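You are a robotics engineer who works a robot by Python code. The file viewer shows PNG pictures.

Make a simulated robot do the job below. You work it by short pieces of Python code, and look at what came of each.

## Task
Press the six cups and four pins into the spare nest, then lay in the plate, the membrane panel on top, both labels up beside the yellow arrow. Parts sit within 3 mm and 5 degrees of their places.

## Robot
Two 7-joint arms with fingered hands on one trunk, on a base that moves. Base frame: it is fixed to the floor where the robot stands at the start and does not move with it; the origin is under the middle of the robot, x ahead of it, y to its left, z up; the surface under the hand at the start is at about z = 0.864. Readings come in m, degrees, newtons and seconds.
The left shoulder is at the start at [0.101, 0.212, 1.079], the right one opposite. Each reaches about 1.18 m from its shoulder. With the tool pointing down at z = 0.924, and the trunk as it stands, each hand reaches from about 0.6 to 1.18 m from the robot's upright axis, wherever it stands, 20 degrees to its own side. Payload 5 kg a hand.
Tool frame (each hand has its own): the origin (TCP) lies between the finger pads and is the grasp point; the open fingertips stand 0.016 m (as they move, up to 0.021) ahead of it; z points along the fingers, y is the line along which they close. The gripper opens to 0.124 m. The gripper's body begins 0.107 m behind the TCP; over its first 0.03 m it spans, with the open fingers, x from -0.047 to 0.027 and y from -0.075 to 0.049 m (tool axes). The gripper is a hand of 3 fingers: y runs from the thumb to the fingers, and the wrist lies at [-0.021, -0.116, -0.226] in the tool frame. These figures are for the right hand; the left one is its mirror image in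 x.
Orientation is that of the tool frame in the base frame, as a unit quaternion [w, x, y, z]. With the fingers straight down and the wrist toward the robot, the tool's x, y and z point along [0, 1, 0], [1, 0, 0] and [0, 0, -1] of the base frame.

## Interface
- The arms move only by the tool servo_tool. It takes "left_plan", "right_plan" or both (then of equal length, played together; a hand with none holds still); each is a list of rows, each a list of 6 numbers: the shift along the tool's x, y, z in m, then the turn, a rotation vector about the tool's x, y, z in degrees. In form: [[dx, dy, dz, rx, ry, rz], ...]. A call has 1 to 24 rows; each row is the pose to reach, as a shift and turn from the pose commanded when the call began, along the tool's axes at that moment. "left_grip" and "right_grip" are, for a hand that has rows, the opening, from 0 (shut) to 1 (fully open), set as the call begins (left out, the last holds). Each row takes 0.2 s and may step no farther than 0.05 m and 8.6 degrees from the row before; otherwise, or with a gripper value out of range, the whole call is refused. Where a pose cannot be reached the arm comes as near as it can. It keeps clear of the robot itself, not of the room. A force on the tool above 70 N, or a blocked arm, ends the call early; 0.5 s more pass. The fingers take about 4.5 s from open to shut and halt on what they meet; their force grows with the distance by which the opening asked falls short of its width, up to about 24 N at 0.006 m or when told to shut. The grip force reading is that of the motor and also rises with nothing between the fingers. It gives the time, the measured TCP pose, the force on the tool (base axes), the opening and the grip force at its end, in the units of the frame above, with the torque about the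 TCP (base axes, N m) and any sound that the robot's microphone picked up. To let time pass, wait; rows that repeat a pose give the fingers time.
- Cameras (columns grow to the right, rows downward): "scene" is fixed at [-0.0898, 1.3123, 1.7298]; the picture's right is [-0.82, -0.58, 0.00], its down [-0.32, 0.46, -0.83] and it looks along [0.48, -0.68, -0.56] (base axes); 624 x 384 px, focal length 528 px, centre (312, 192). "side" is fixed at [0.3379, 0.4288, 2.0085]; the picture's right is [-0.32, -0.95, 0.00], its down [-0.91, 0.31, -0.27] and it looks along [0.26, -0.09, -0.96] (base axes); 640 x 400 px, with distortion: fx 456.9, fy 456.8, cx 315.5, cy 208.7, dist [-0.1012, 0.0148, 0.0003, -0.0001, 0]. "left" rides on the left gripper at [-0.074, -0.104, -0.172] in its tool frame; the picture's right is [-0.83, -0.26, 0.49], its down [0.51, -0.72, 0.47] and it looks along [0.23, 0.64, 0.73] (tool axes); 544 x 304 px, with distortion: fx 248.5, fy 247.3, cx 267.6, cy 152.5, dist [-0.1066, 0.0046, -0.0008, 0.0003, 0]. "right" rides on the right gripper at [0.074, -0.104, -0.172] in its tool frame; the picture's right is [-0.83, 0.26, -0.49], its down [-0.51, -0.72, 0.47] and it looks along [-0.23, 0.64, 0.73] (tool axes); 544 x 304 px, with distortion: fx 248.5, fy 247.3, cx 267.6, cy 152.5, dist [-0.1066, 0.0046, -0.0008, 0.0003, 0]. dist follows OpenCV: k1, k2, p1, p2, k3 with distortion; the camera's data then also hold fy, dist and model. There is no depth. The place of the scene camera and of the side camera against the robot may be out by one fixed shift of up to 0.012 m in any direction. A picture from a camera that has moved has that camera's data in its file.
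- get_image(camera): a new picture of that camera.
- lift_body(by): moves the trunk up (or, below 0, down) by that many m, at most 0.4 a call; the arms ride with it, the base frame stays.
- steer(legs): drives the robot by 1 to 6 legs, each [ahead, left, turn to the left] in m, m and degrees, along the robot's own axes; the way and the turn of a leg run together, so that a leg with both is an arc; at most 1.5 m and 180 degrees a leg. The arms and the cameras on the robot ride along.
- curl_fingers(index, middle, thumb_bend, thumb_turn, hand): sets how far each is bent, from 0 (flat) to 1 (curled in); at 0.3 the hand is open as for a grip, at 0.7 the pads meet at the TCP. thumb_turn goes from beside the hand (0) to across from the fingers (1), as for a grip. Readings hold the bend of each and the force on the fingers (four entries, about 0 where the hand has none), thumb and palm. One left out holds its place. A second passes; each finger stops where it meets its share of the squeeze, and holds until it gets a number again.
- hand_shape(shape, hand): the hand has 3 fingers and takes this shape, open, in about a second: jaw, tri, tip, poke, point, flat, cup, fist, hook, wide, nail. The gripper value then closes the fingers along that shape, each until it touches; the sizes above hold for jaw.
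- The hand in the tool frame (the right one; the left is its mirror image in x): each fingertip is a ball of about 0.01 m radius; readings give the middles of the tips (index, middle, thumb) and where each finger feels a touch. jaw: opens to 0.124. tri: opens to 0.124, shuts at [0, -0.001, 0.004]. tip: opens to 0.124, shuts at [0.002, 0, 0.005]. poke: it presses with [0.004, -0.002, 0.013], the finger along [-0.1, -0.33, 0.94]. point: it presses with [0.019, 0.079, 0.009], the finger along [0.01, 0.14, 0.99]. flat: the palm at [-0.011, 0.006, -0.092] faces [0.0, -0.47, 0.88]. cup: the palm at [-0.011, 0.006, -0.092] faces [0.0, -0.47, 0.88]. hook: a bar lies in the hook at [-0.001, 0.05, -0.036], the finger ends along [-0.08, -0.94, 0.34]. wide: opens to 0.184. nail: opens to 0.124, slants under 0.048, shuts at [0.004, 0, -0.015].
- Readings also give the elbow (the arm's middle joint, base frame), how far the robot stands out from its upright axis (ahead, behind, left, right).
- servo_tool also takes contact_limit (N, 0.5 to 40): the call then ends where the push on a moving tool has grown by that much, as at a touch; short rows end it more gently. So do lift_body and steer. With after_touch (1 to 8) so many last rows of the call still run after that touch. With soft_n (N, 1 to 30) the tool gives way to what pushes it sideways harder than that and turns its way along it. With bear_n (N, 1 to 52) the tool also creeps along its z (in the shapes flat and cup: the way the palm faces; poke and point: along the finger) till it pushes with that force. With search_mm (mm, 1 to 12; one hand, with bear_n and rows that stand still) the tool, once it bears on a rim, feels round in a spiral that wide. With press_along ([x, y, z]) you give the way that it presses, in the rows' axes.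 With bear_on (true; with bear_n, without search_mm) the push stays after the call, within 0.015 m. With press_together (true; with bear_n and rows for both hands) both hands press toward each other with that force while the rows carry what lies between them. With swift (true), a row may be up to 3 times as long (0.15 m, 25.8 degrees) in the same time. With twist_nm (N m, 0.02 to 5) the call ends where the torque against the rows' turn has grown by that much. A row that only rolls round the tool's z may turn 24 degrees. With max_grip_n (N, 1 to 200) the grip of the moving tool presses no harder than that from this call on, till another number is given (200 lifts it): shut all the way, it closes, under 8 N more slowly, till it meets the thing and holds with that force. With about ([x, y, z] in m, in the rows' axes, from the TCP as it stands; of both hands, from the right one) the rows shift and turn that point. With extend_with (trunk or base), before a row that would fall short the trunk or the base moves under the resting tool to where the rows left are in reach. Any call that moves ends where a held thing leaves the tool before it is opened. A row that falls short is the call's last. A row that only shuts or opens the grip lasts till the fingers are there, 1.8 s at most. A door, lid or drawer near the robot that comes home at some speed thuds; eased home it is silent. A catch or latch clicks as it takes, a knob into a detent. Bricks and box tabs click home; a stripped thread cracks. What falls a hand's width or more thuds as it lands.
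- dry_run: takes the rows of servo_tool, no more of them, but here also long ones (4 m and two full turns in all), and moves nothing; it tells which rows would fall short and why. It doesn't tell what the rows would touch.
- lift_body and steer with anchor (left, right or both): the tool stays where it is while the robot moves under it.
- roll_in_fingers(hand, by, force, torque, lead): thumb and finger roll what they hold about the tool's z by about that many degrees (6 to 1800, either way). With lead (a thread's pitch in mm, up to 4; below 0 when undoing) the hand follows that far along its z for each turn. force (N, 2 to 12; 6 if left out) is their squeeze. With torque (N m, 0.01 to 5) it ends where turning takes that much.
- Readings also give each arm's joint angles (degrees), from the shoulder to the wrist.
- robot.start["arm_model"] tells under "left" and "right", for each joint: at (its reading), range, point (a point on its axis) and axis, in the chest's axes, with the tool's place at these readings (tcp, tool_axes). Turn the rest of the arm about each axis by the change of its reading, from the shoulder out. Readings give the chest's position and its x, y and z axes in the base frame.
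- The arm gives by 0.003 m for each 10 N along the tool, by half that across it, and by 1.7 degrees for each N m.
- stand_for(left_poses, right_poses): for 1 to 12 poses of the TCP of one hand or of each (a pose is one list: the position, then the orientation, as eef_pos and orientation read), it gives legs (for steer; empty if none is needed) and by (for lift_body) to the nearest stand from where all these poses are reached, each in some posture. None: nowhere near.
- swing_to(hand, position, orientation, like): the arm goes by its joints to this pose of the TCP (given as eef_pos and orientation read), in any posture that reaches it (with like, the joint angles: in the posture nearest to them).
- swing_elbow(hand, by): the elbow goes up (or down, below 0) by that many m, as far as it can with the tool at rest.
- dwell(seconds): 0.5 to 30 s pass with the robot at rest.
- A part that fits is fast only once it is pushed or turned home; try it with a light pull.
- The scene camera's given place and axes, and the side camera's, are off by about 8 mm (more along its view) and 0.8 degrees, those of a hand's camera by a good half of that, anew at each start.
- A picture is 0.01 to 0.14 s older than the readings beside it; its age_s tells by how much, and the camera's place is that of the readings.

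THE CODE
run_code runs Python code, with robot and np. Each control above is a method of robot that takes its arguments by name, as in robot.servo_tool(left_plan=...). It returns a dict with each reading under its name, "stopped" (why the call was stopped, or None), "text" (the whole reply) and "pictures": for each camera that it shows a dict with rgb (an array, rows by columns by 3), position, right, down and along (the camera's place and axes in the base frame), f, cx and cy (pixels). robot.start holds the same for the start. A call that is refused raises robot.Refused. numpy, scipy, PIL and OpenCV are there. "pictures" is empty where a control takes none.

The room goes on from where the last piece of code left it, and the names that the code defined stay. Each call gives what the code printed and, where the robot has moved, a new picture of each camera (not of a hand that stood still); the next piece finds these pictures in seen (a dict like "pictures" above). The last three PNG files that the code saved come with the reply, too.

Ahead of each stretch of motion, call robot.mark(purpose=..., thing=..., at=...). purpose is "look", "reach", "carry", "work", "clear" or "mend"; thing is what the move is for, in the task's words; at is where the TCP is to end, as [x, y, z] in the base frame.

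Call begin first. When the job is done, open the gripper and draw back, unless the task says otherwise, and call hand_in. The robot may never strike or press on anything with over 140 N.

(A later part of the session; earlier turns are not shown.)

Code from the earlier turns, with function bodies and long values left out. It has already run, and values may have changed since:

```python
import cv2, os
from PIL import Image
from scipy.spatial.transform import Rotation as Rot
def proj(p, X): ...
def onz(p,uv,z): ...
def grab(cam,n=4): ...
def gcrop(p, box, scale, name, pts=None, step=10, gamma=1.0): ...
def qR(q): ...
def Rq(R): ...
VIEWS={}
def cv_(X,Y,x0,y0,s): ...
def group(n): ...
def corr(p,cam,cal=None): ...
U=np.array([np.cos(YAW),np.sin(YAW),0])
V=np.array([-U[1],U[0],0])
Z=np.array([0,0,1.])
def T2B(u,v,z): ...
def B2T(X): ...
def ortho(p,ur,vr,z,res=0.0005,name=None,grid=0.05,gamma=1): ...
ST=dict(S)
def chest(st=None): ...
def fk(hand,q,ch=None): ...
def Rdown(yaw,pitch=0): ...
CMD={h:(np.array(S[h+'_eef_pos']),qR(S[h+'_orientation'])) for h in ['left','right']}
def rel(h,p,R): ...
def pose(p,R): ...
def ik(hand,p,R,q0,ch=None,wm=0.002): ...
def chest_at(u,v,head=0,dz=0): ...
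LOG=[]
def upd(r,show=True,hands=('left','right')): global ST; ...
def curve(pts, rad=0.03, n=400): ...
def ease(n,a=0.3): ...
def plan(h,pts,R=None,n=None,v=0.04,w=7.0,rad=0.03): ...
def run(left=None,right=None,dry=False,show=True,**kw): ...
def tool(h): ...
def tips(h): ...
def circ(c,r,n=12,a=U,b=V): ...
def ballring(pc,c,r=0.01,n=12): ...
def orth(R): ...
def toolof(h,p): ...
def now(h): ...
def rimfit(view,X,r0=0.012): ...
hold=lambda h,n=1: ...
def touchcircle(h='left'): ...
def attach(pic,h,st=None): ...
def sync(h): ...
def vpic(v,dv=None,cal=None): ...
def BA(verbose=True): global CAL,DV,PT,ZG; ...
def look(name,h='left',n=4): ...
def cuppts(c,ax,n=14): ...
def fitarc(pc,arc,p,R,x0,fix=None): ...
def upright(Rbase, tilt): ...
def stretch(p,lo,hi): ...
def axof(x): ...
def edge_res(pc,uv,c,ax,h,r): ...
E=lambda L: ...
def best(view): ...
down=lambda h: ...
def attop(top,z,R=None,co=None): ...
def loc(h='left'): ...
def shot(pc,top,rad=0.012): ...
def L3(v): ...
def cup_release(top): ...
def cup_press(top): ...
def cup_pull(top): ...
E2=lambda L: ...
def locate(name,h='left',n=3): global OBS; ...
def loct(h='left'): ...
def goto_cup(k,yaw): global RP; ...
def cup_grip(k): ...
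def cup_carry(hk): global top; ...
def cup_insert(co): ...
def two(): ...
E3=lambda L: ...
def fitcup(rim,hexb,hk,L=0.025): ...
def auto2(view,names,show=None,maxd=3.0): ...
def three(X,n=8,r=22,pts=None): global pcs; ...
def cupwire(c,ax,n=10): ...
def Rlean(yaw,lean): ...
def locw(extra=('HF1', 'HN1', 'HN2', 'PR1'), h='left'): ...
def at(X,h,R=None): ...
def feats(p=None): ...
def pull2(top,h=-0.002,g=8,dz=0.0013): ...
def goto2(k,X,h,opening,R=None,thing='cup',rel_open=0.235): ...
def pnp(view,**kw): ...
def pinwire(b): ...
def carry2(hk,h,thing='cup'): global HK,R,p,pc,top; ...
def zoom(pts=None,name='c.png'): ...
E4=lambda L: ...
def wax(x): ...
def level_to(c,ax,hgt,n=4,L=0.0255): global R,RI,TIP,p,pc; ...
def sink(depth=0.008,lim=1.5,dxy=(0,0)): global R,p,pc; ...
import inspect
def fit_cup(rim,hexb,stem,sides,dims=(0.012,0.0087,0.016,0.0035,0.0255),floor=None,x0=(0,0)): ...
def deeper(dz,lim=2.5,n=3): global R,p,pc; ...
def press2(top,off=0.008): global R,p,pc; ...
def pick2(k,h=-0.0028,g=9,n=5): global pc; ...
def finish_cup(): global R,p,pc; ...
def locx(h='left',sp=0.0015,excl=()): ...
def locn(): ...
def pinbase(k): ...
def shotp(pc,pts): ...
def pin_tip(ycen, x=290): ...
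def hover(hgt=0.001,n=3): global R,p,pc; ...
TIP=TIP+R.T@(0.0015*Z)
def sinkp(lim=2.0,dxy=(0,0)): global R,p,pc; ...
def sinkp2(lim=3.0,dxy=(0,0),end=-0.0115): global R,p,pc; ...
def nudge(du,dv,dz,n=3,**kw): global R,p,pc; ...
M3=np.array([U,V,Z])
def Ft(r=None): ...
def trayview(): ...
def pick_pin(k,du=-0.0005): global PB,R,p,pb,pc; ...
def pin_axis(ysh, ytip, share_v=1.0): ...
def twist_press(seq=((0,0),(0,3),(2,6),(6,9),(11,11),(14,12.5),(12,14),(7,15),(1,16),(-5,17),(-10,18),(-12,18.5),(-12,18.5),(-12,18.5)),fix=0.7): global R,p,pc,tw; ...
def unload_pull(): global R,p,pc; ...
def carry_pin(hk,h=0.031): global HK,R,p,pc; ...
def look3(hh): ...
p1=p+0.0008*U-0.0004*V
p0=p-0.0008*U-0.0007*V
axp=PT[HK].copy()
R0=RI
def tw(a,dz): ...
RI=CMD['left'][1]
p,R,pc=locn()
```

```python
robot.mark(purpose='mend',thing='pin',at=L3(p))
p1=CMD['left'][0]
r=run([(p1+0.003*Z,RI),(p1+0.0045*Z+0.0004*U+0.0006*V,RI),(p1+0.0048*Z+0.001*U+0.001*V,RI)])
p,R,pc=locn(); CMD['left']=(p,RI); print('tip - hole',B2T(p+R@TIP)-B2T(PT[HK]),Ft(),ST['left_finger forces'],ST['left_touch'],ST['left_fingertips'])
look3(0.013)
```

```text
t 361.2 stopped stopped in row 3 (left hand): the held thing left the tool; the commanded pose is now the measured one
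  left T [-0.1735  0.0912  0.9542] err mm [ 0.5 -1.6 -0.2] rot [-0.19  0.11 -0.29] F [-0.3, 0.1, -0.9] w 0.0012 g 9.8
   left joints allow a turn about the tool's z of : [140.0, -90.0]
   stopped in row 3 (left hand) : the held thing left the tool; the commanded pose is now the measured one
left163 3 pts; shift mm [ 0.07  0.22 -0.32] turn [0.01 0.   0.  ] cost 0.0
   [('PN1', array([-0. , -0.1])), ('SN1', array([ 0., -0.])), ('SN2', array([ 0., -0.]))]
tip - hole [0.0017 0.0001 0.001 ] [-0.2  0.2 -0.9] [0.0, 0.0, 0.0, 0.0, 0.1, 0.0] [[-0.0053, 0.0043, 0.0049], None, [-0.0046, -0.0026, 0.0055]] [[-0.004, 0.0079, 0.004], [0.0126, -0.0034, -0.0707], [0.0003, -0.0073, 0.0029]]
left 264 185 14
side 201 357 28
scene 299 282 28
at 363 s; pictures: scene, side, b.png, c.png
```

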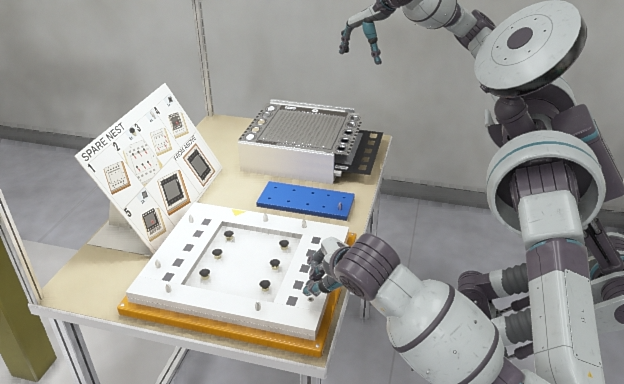

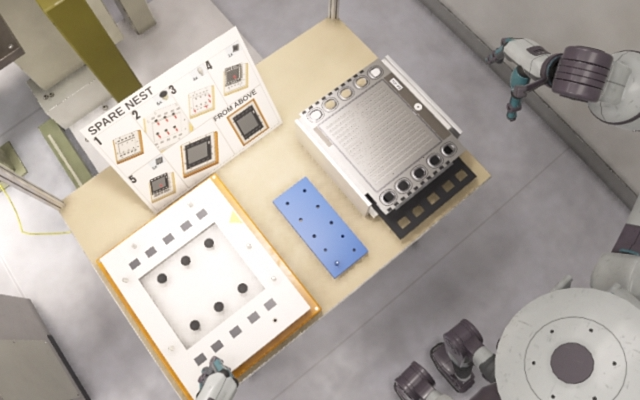

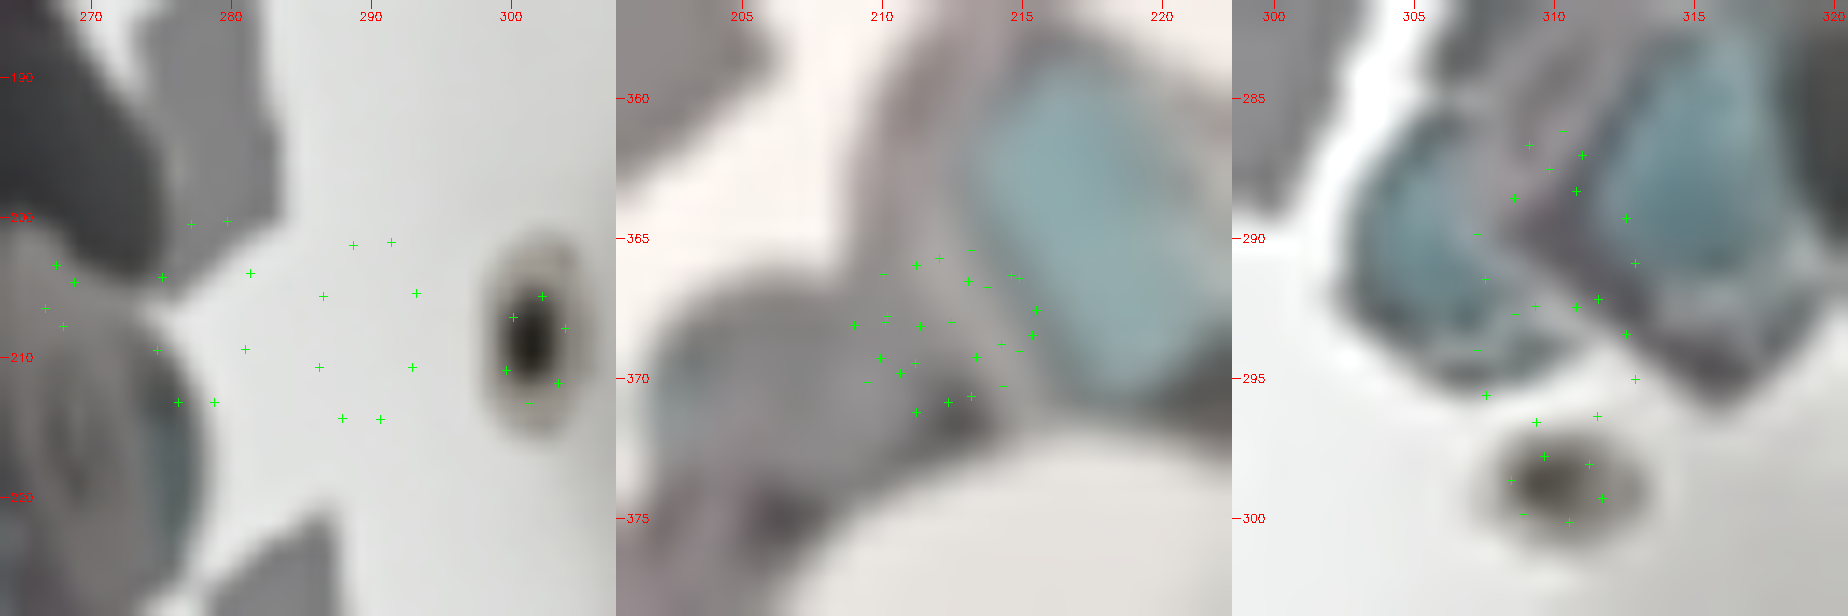

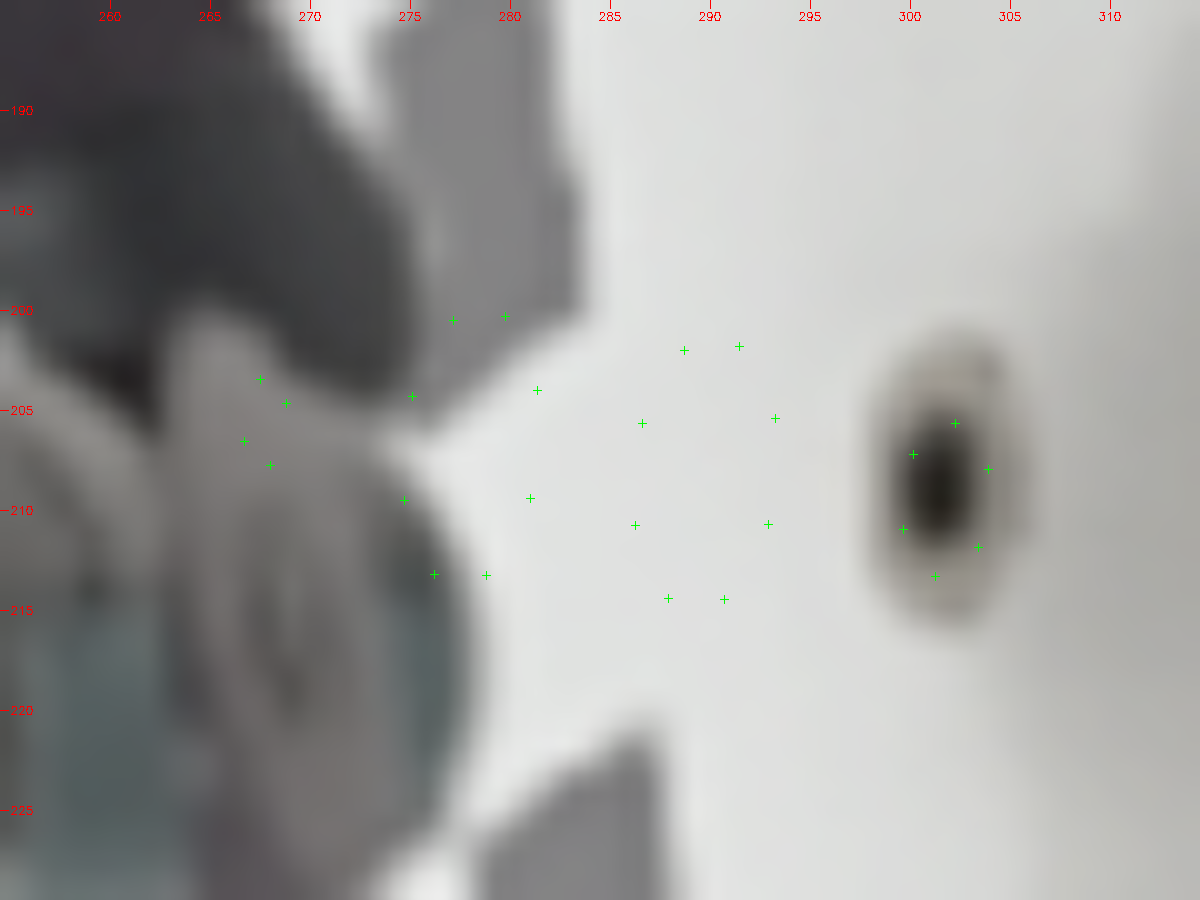

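```python
print(r['text'][-600:])
G={c:grab(c,6) for c in ('left','side','scene','right')}
Image.fromarray(cv2.resize(G['left']['rgb'],None,fx=3,fy=3,interpolation=cv2.INTER_CUBIC)).save('a.png')
Image.fromarray(cv2.resize(G['side']['rgb'],None,fx=2.6,fy=2.6,interpolation=cv2.INTER_CUBIC)).save('b.png')
Image.fromarray(cv2.resize(G['scene']['rgb'],None,fx=2.6,fy=2.6,interpolation=cv2.INTER_CUBIC)).save('c.png')
```

```text
09, 0.0039], [-0.016, 0.0724, 0.0047], [0.0005, -0.0722, 0.0017]]
right_joint angles: [146.5, 73.6, -73.8, 122.7, 76.8, -107.9, 71.0]
right_elbow: [0.4653, -0.5135, 1.1391]
left joints allow a turn about the tool's z of: [140.0, -90.0]
trunk travel left (down, up): [-0.264, 0.299]
robot x, y, heading: [-0.0017, 0.0182, 20.0]
stands out: [0.694, 0.299, 0.757, 0.746]
chest position: [0.0767, 0.0484, 1.0875]
chest axes: [[0.7525, 0.277, -0.5975], [-0.3455, 0.9384, 0.0], [0.5607, 0.2064, 0.8019]]
stopped in row 3 (left hand): the held thing left the tool; the commanded pose is now the measured one
at 363 s; pictures: a.png, b.png, c.png
```

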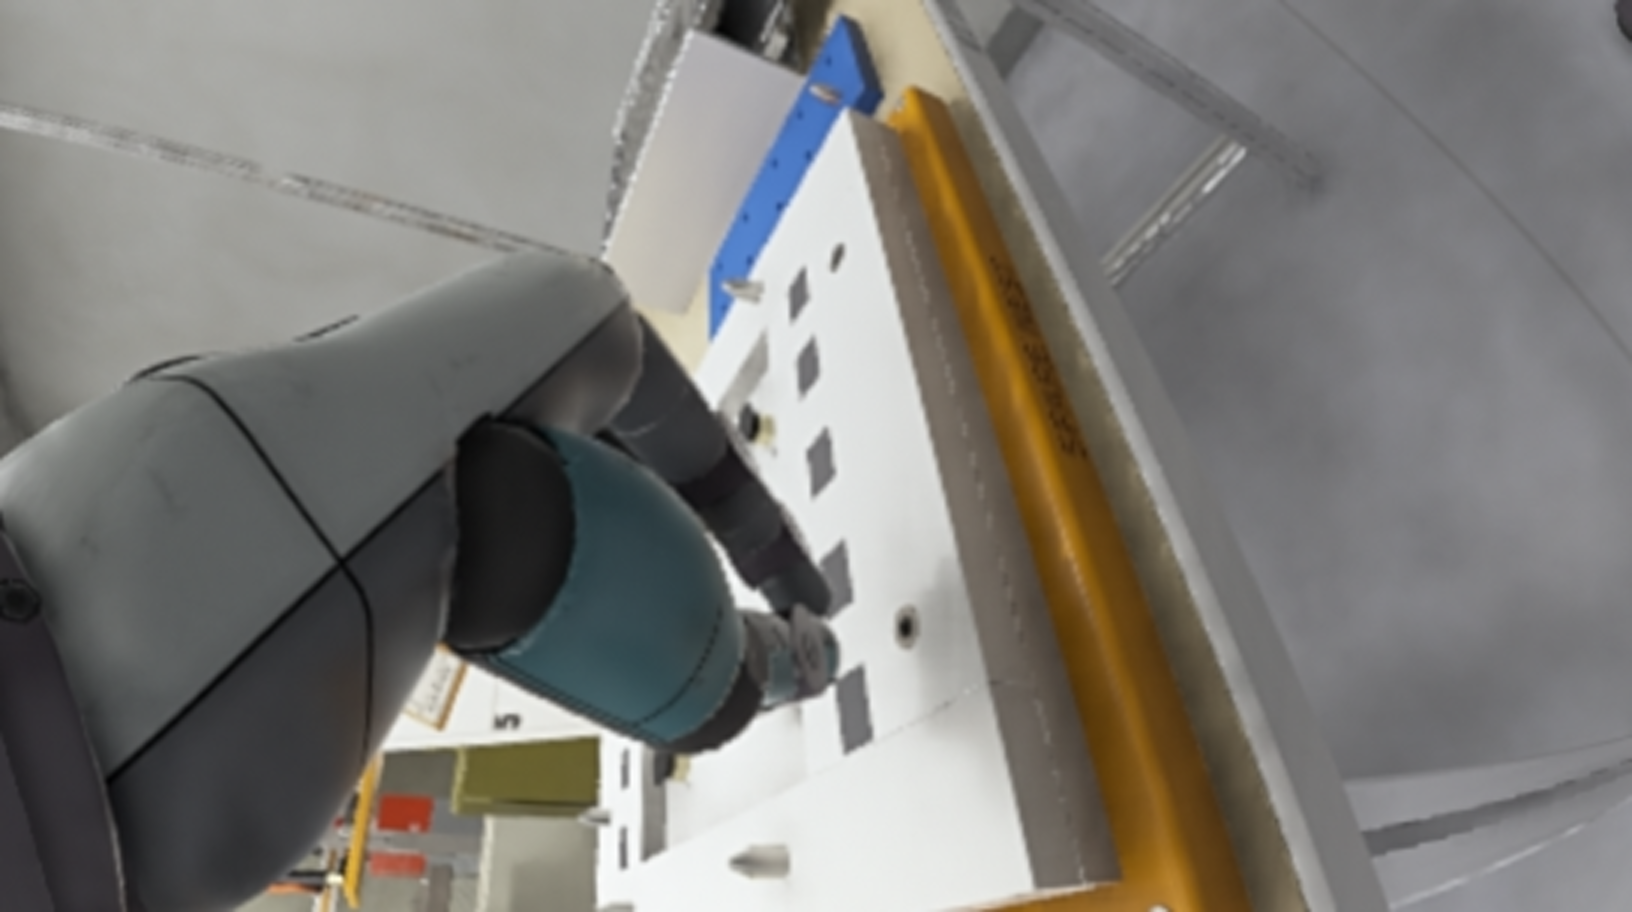

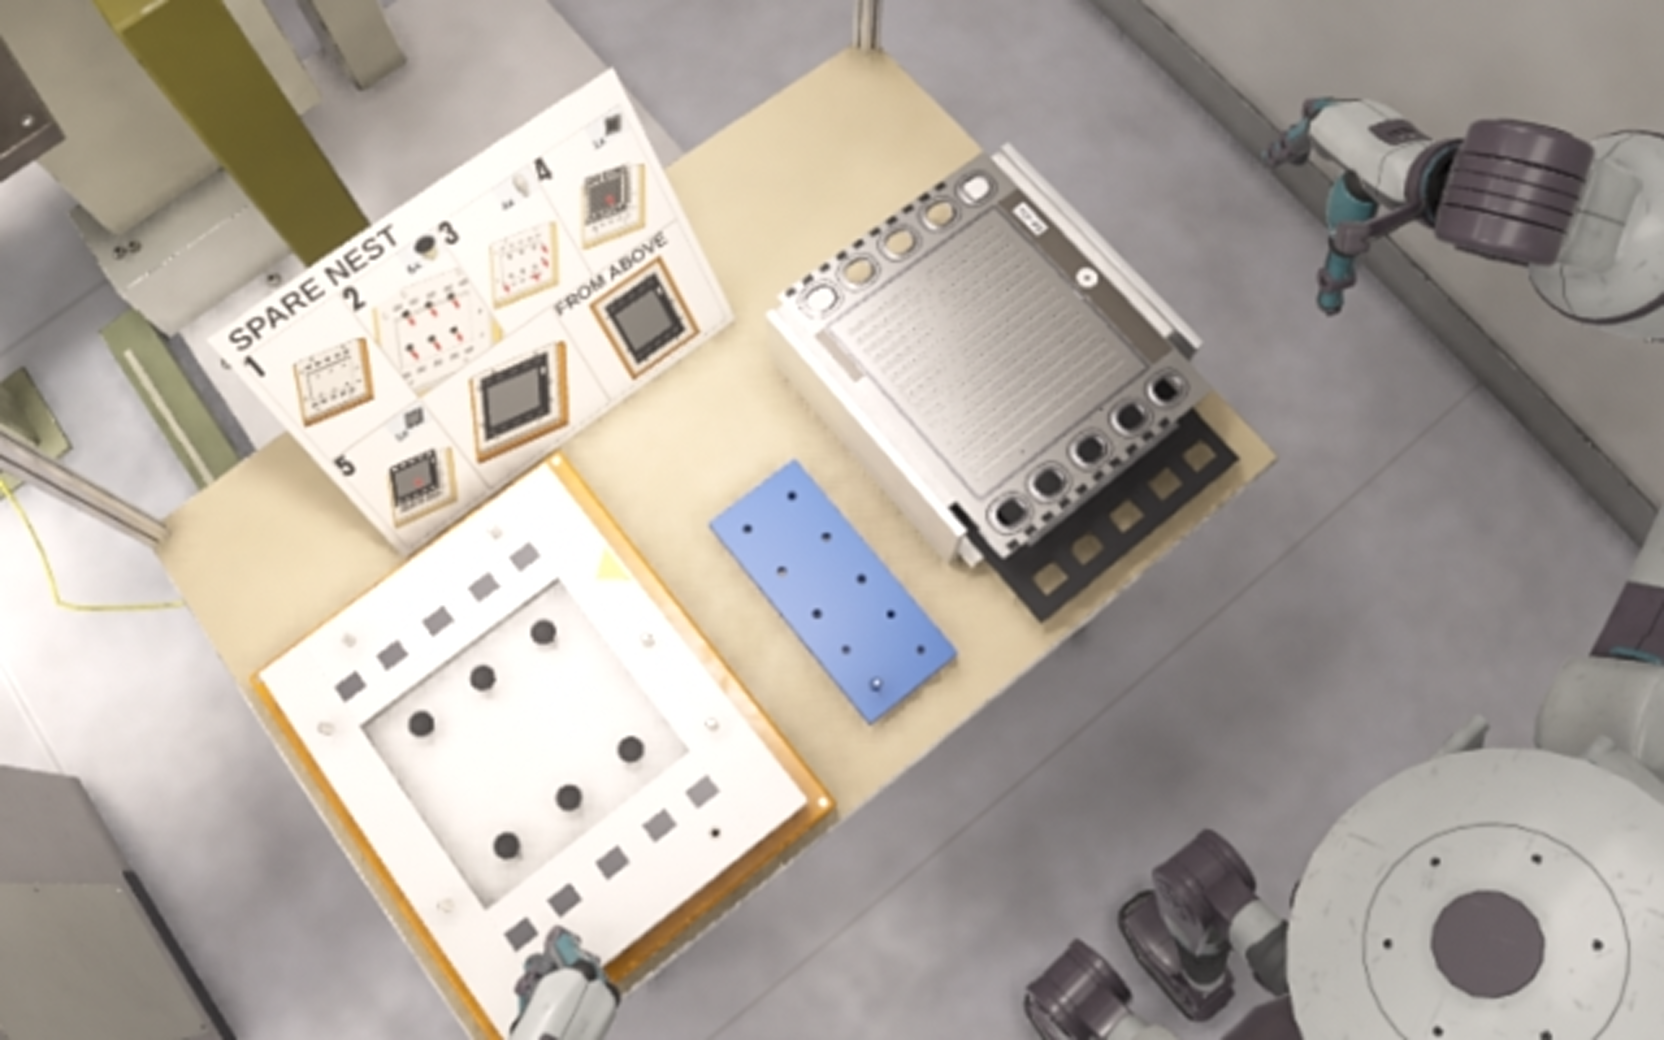

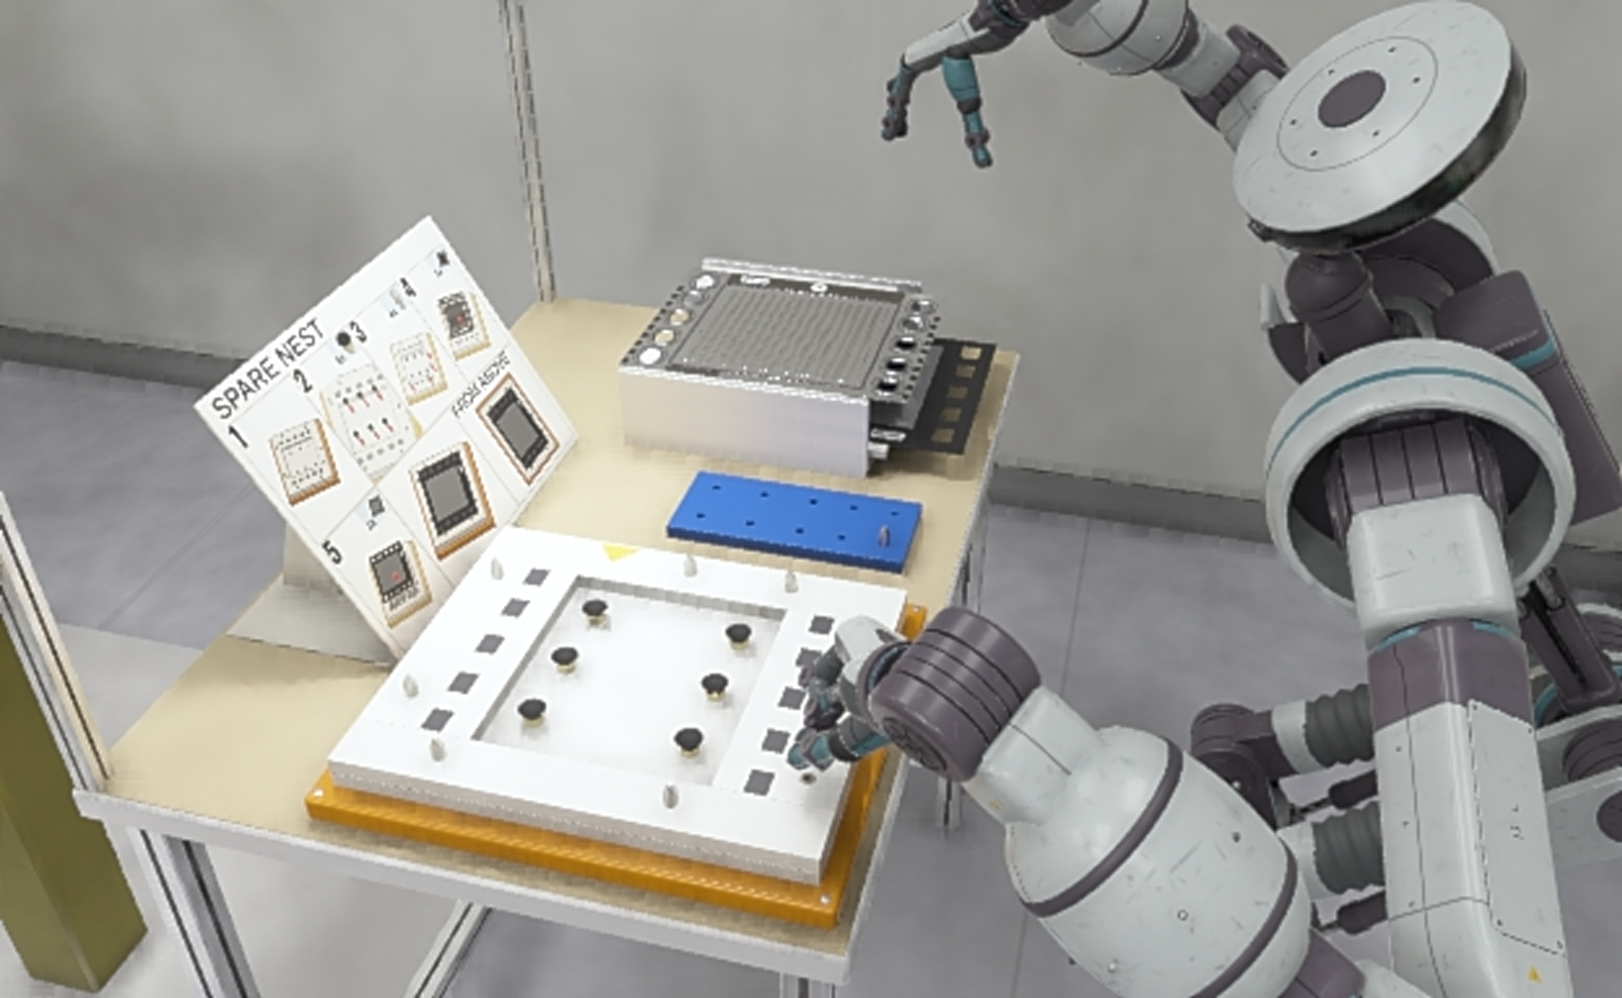

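```python
print([k for k in VIEWS if not k.startswith('left')], LOG[-1].get('heard'))
G={c:grab(c,16) for c in ('left','side','scene','right')}
old=[v for k,v in VIEWS.items() if v[0]=='scene']
ims=[gcrop(G['scene'],(392,350,432,384),16,None,None)]+[gcrop(o[1],(392,350,432,384),16,None,None) for o in old[:2]]
Image.fromarray(np.hstack(ims)).save('a.png')
sc=corr(G['scene'],'scene'); X=onz(sc,np.array([[412,370]]),0.006); print(X,B2T(np.ravel(X)))
for c in ('left','right','side'):
    q=corr(attach(G[c],c),c) if c!='side' else corr(G[c],c); print(c,proj(q,X))
Image.fromarray(cv2.resize(G['right']['rgb'],None,fx=3,fy=3,interpolation=cv2.INTER_CUBIC)).save('b.png')
```

```text
['scene0', 'side0', 'right0', 'side1', 'right1'] None
[[0.3067 0.0355 0.006 ]] [-0.4291 -0.4931  0.006 ]
left [[511.6902  48.8818]]
right [[ 71.1334 364.9287]]
side [[403.3725 314.1745]]
at 363 s; pictures: a.png, b.png
```

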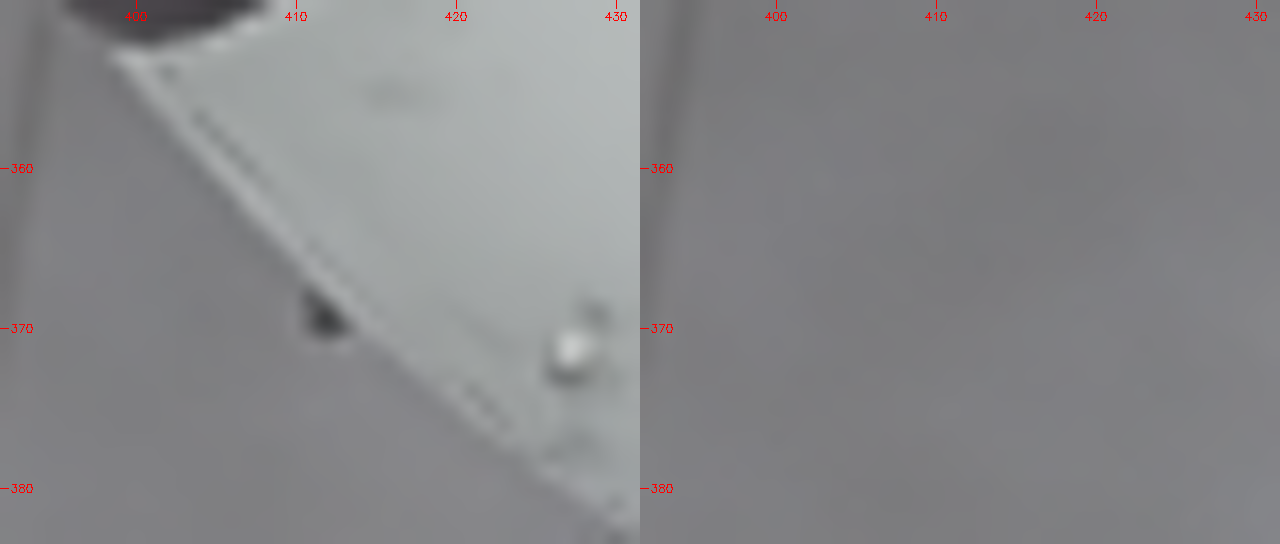

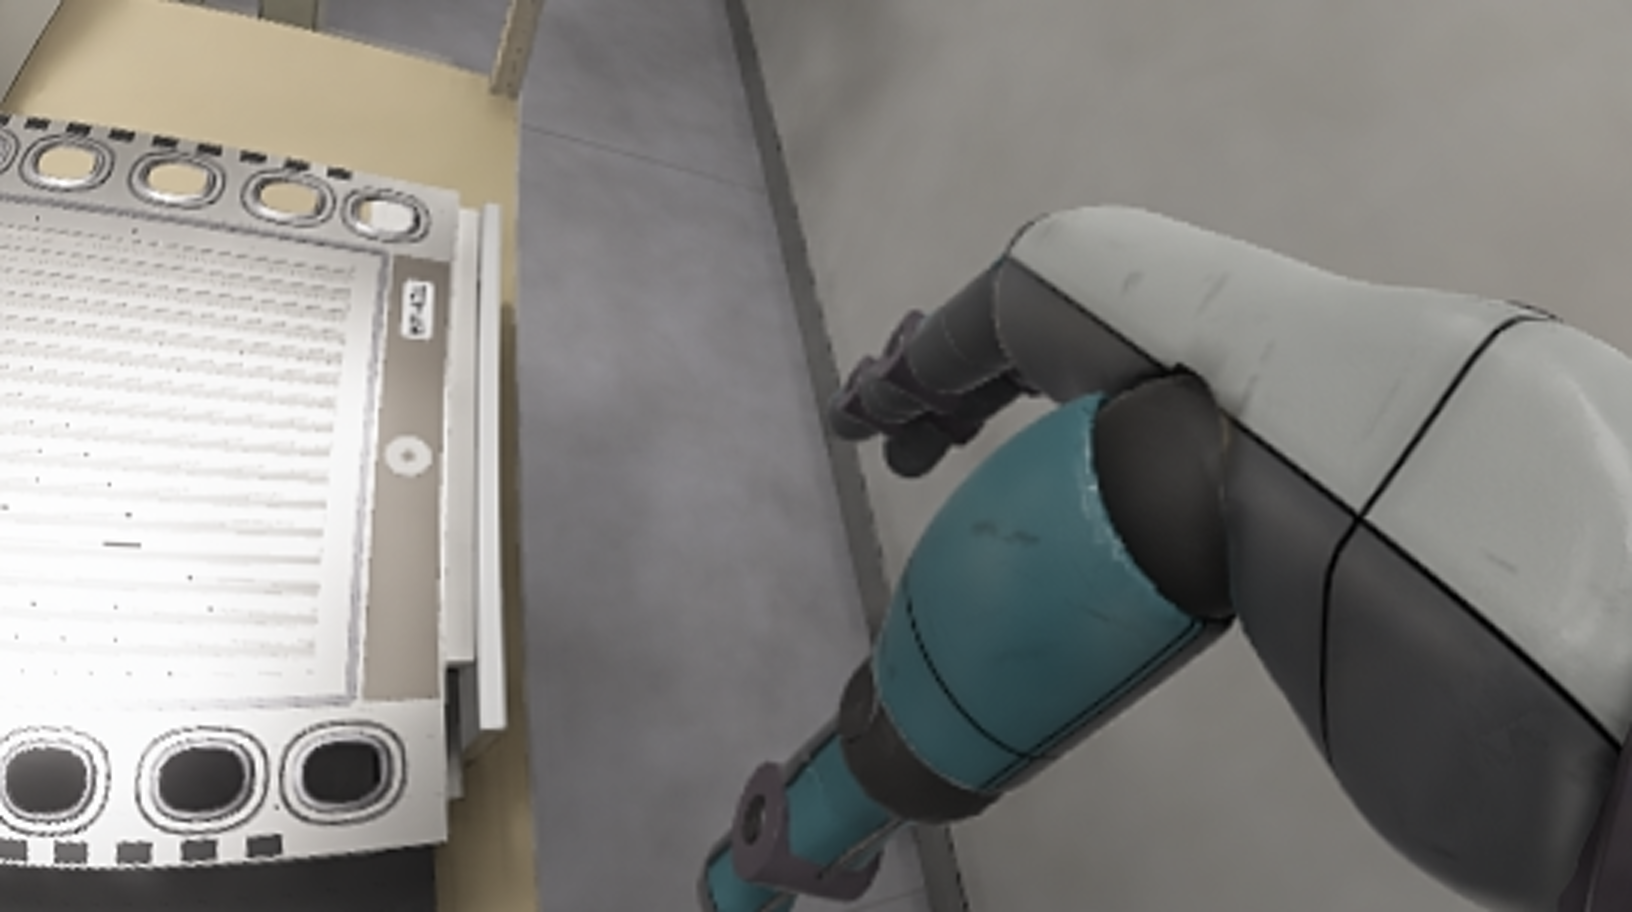

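```python
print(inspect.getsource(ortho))
def floormap(q,ur=(-1.3,0.5),vr=(-1.0,1.0),res=0.003,z=0.005):
    us=np.arange(ur[1],ur[0],-res); vs=np.arange(vr[1],vr[0],-res); vv,uu=np.meshgrid(vs,us)
    X=T2B(0,0,z)+uu.reshape(-1,1)*U+vv.reshape(-1,1)*V; w=proj(q,X); d=X-q['position']; d/=np.linalg.norm(d,axis=1,keepdims=True)
    w[(d@q['along'])<0.58]=-99
    im=cv2.remap(q['rgb'],w[:,0].reshape(uu.shape).astype(np.float32),w[:,1].reshape(uu.shape).astype(np.float32),cv2.INTER_CUBIC)
    for u in np.arange(np.ceil(ur[0]*5)/5,ur[1],0.2): cv2.putText(im,'%.1f'%u,(2,int((ur[1]-u)/res)+4),0,0.4,(255,0,0),1)
    for v in np.arange(np.ceil(vr[0]*5)/5,vr[1],0.2): cv2.putText(im,'%.1f'%v,(int((vr[1]-v)/res)-10,12),0,0.4,(255,0,0),1)
    return im
Q={c:(corr(attach(G[c],c),c) if c in('left','right') else corr(G[c],c)) for c in G}
Image.fromarray(np.hstack([floormap(Q[c]) for c in('left','side','scene')])).save('a.png')
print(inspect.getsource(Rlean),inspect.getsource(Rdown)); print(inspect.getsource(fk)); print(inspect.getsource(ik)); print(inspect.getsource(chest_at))
```

```text
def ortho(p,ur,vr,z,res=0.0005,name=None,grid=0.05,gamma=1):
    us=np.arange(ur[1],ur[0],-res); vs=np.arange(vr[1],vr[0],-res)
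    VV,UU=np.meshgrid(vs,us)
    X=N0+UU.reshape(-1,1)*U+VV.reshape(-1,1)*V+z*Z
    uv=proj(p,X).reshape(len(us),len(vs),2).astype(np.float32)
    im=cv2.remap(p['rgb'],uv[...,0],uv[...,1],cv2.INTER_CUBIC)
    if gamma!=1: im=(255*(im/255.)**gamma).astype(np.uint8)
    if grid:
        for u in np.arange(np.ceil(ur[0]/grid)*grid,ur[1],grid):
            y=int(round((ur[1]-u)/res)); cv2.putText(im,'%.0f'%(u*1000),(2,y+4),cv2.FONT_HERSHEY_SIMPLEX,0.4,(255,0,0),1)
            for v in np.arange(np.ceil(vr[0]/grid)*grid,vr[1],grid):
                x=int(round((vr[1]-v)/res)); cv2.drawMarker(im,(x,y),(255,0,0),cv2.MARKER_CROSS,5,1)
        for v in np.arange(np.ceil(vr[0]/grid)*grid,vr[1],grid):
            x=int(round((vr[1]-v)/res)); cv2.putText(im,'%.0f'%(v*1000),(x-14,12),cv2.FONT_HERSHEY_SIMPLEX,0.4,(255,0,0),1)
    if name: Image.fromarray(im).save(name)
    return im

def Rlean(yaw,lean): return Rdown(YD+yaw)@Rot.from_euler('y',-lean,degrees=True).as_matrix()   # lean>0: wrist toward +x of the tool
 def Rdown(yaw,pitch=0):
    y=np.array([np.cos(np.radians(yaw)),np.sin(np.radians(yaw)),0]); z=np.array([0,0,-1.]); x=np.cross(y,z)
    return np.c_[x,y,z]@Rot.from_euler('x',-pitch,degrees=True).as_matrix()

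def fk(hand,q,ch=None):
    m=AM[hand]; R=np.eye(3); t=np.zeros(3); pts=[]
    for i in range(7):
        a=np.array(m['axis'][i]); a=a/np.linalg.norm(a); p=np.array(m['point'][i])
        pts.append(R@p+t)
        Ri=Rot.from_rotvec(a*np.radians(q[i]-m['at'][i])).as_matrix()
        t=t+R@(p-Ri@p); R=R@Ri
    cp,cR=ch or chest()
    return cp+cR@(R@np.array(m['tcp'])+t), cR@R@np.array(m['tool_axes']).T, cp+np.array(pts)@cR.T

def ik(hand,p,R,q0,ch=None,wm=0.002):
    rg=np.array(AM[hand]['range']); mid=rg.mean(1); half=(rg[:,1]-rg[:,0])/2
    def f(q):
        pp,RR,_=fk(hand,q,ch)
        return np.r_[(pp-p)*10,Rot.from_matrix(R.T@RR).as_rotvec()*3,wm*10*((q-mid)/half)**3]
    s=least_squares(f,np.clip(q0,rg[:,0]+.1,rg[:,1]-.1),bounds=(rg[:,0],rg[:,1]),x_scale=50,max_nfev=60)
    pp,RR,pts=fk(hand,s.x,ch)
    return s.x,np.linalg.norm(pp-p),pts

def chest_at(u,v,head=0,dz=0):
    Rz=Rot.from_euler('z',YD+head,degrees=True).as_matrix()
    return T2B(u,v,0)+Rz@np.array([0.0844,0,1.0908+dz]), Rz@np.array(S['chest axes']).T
at 363 s; pictures: none, as the robot has not moved
```

View a.png

```text
The path a.png is not an absolute path, it should start with `/`. Maybe you meant /a.png?
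```

```python
import os; print(os.getcwd())
im=np.hstack([floormap(Q[c],res=0.0035) for c in('left','side','scene')]); print(im.shape); Image.fromarray(im).save('d.png')
```

```text
/workdir/runs/start0
(515, 1716, 3)
at 363 s; pictures: d.png
```

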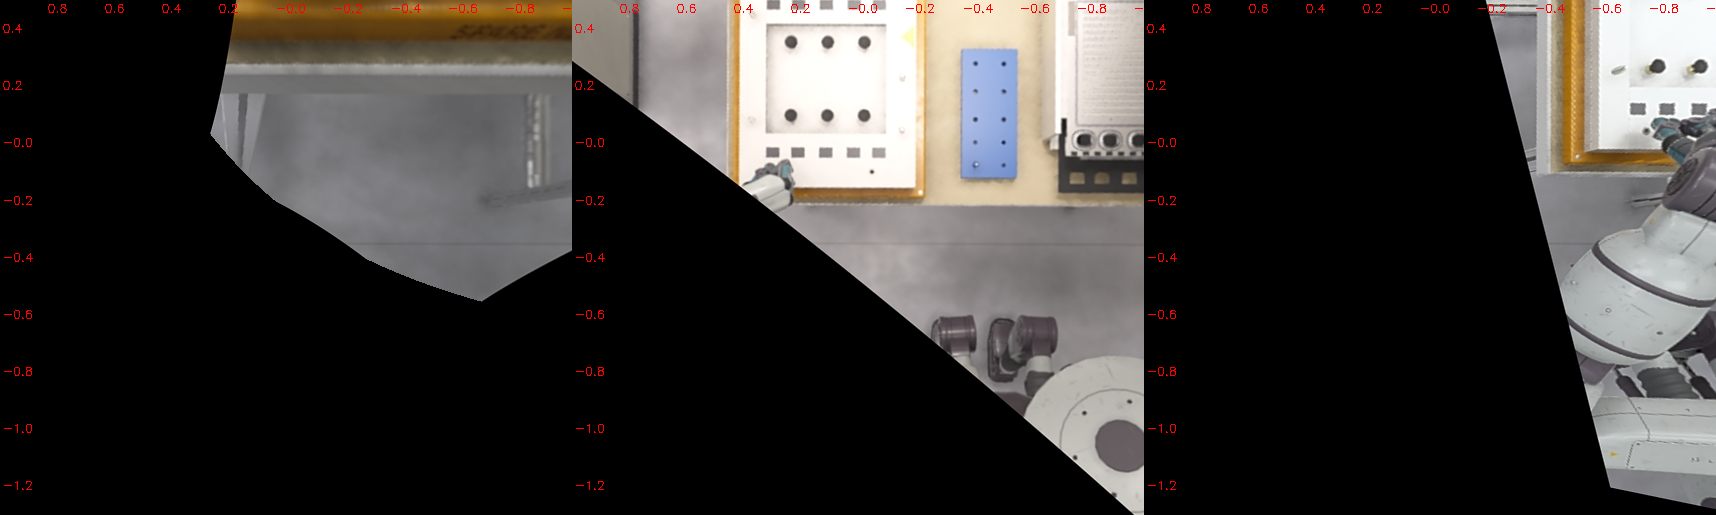

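```python
CD=np.array([0.23,0.64,0.73])+0.6*np.array([-0.83,-0.26,0.49]); CD/=np.linalg.norm(CD); CP=np.array([-0.074,-0.104,-0.172])
def aim(pt,X,R0):
    R1=R0
    for i in range(4):
        d=X-(pt+R1@CP); R1=Rot.align_vectors([d/np.linalg.norm(d)],[R0@CD])[0].as_matrix()@R0
    return R1
sync('left')
pt=T2B(-0.24,0.17,1.0); R1=aim(pt,T2B(-0.55,0.05,0),CMD['left'][1]); print(np.round(R1.T@M3.T,2))
pl=plan('left',[CMD['left'][0]+0.03*Z,pt],R1)
if 'short' not in run(pl,dry=True)['text']:
    robot.mark(purpose='look',thing='dropped pin',at=L3(pt))
    r=run(pl,left_grip=0.2)
    g=corr(attach(grab('left',16),'left'),'left')
    Image.fromarray(cv2.resize(g['rgb'],None,fx=3,fy=3,interpolation=cv2.INTER_CUBIC)).save('a.png')
    Image.fromarray(floormap(g,res=0.002)).save('b.png')
```

```text
[[ 1.   -0.05  0.05]
 [-0.03 -0.96 -0.28]
 [ 0.06  0.28 -0.96]]
every row is in reach
left fingertips at the last pose, as now bent (base frame): [[0.254, 0.715, 0.992], [0.269, 0.713, 1.065], [0.253, 0.732, 0.999]]
t 365.0 stopped None
  left T [-0.2387  0.1697  1.0003] err mm [1.3 0.2 0.3] rot [-0.15 -0.04  0.04] F [0.2, -0.1, -0.4] w 0.024 g 0.1
   left joints allow a turn about the tool's z of : [20.0, -150.0]
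at 365 s; pictures: scene, left, side, a.png, b.png
```

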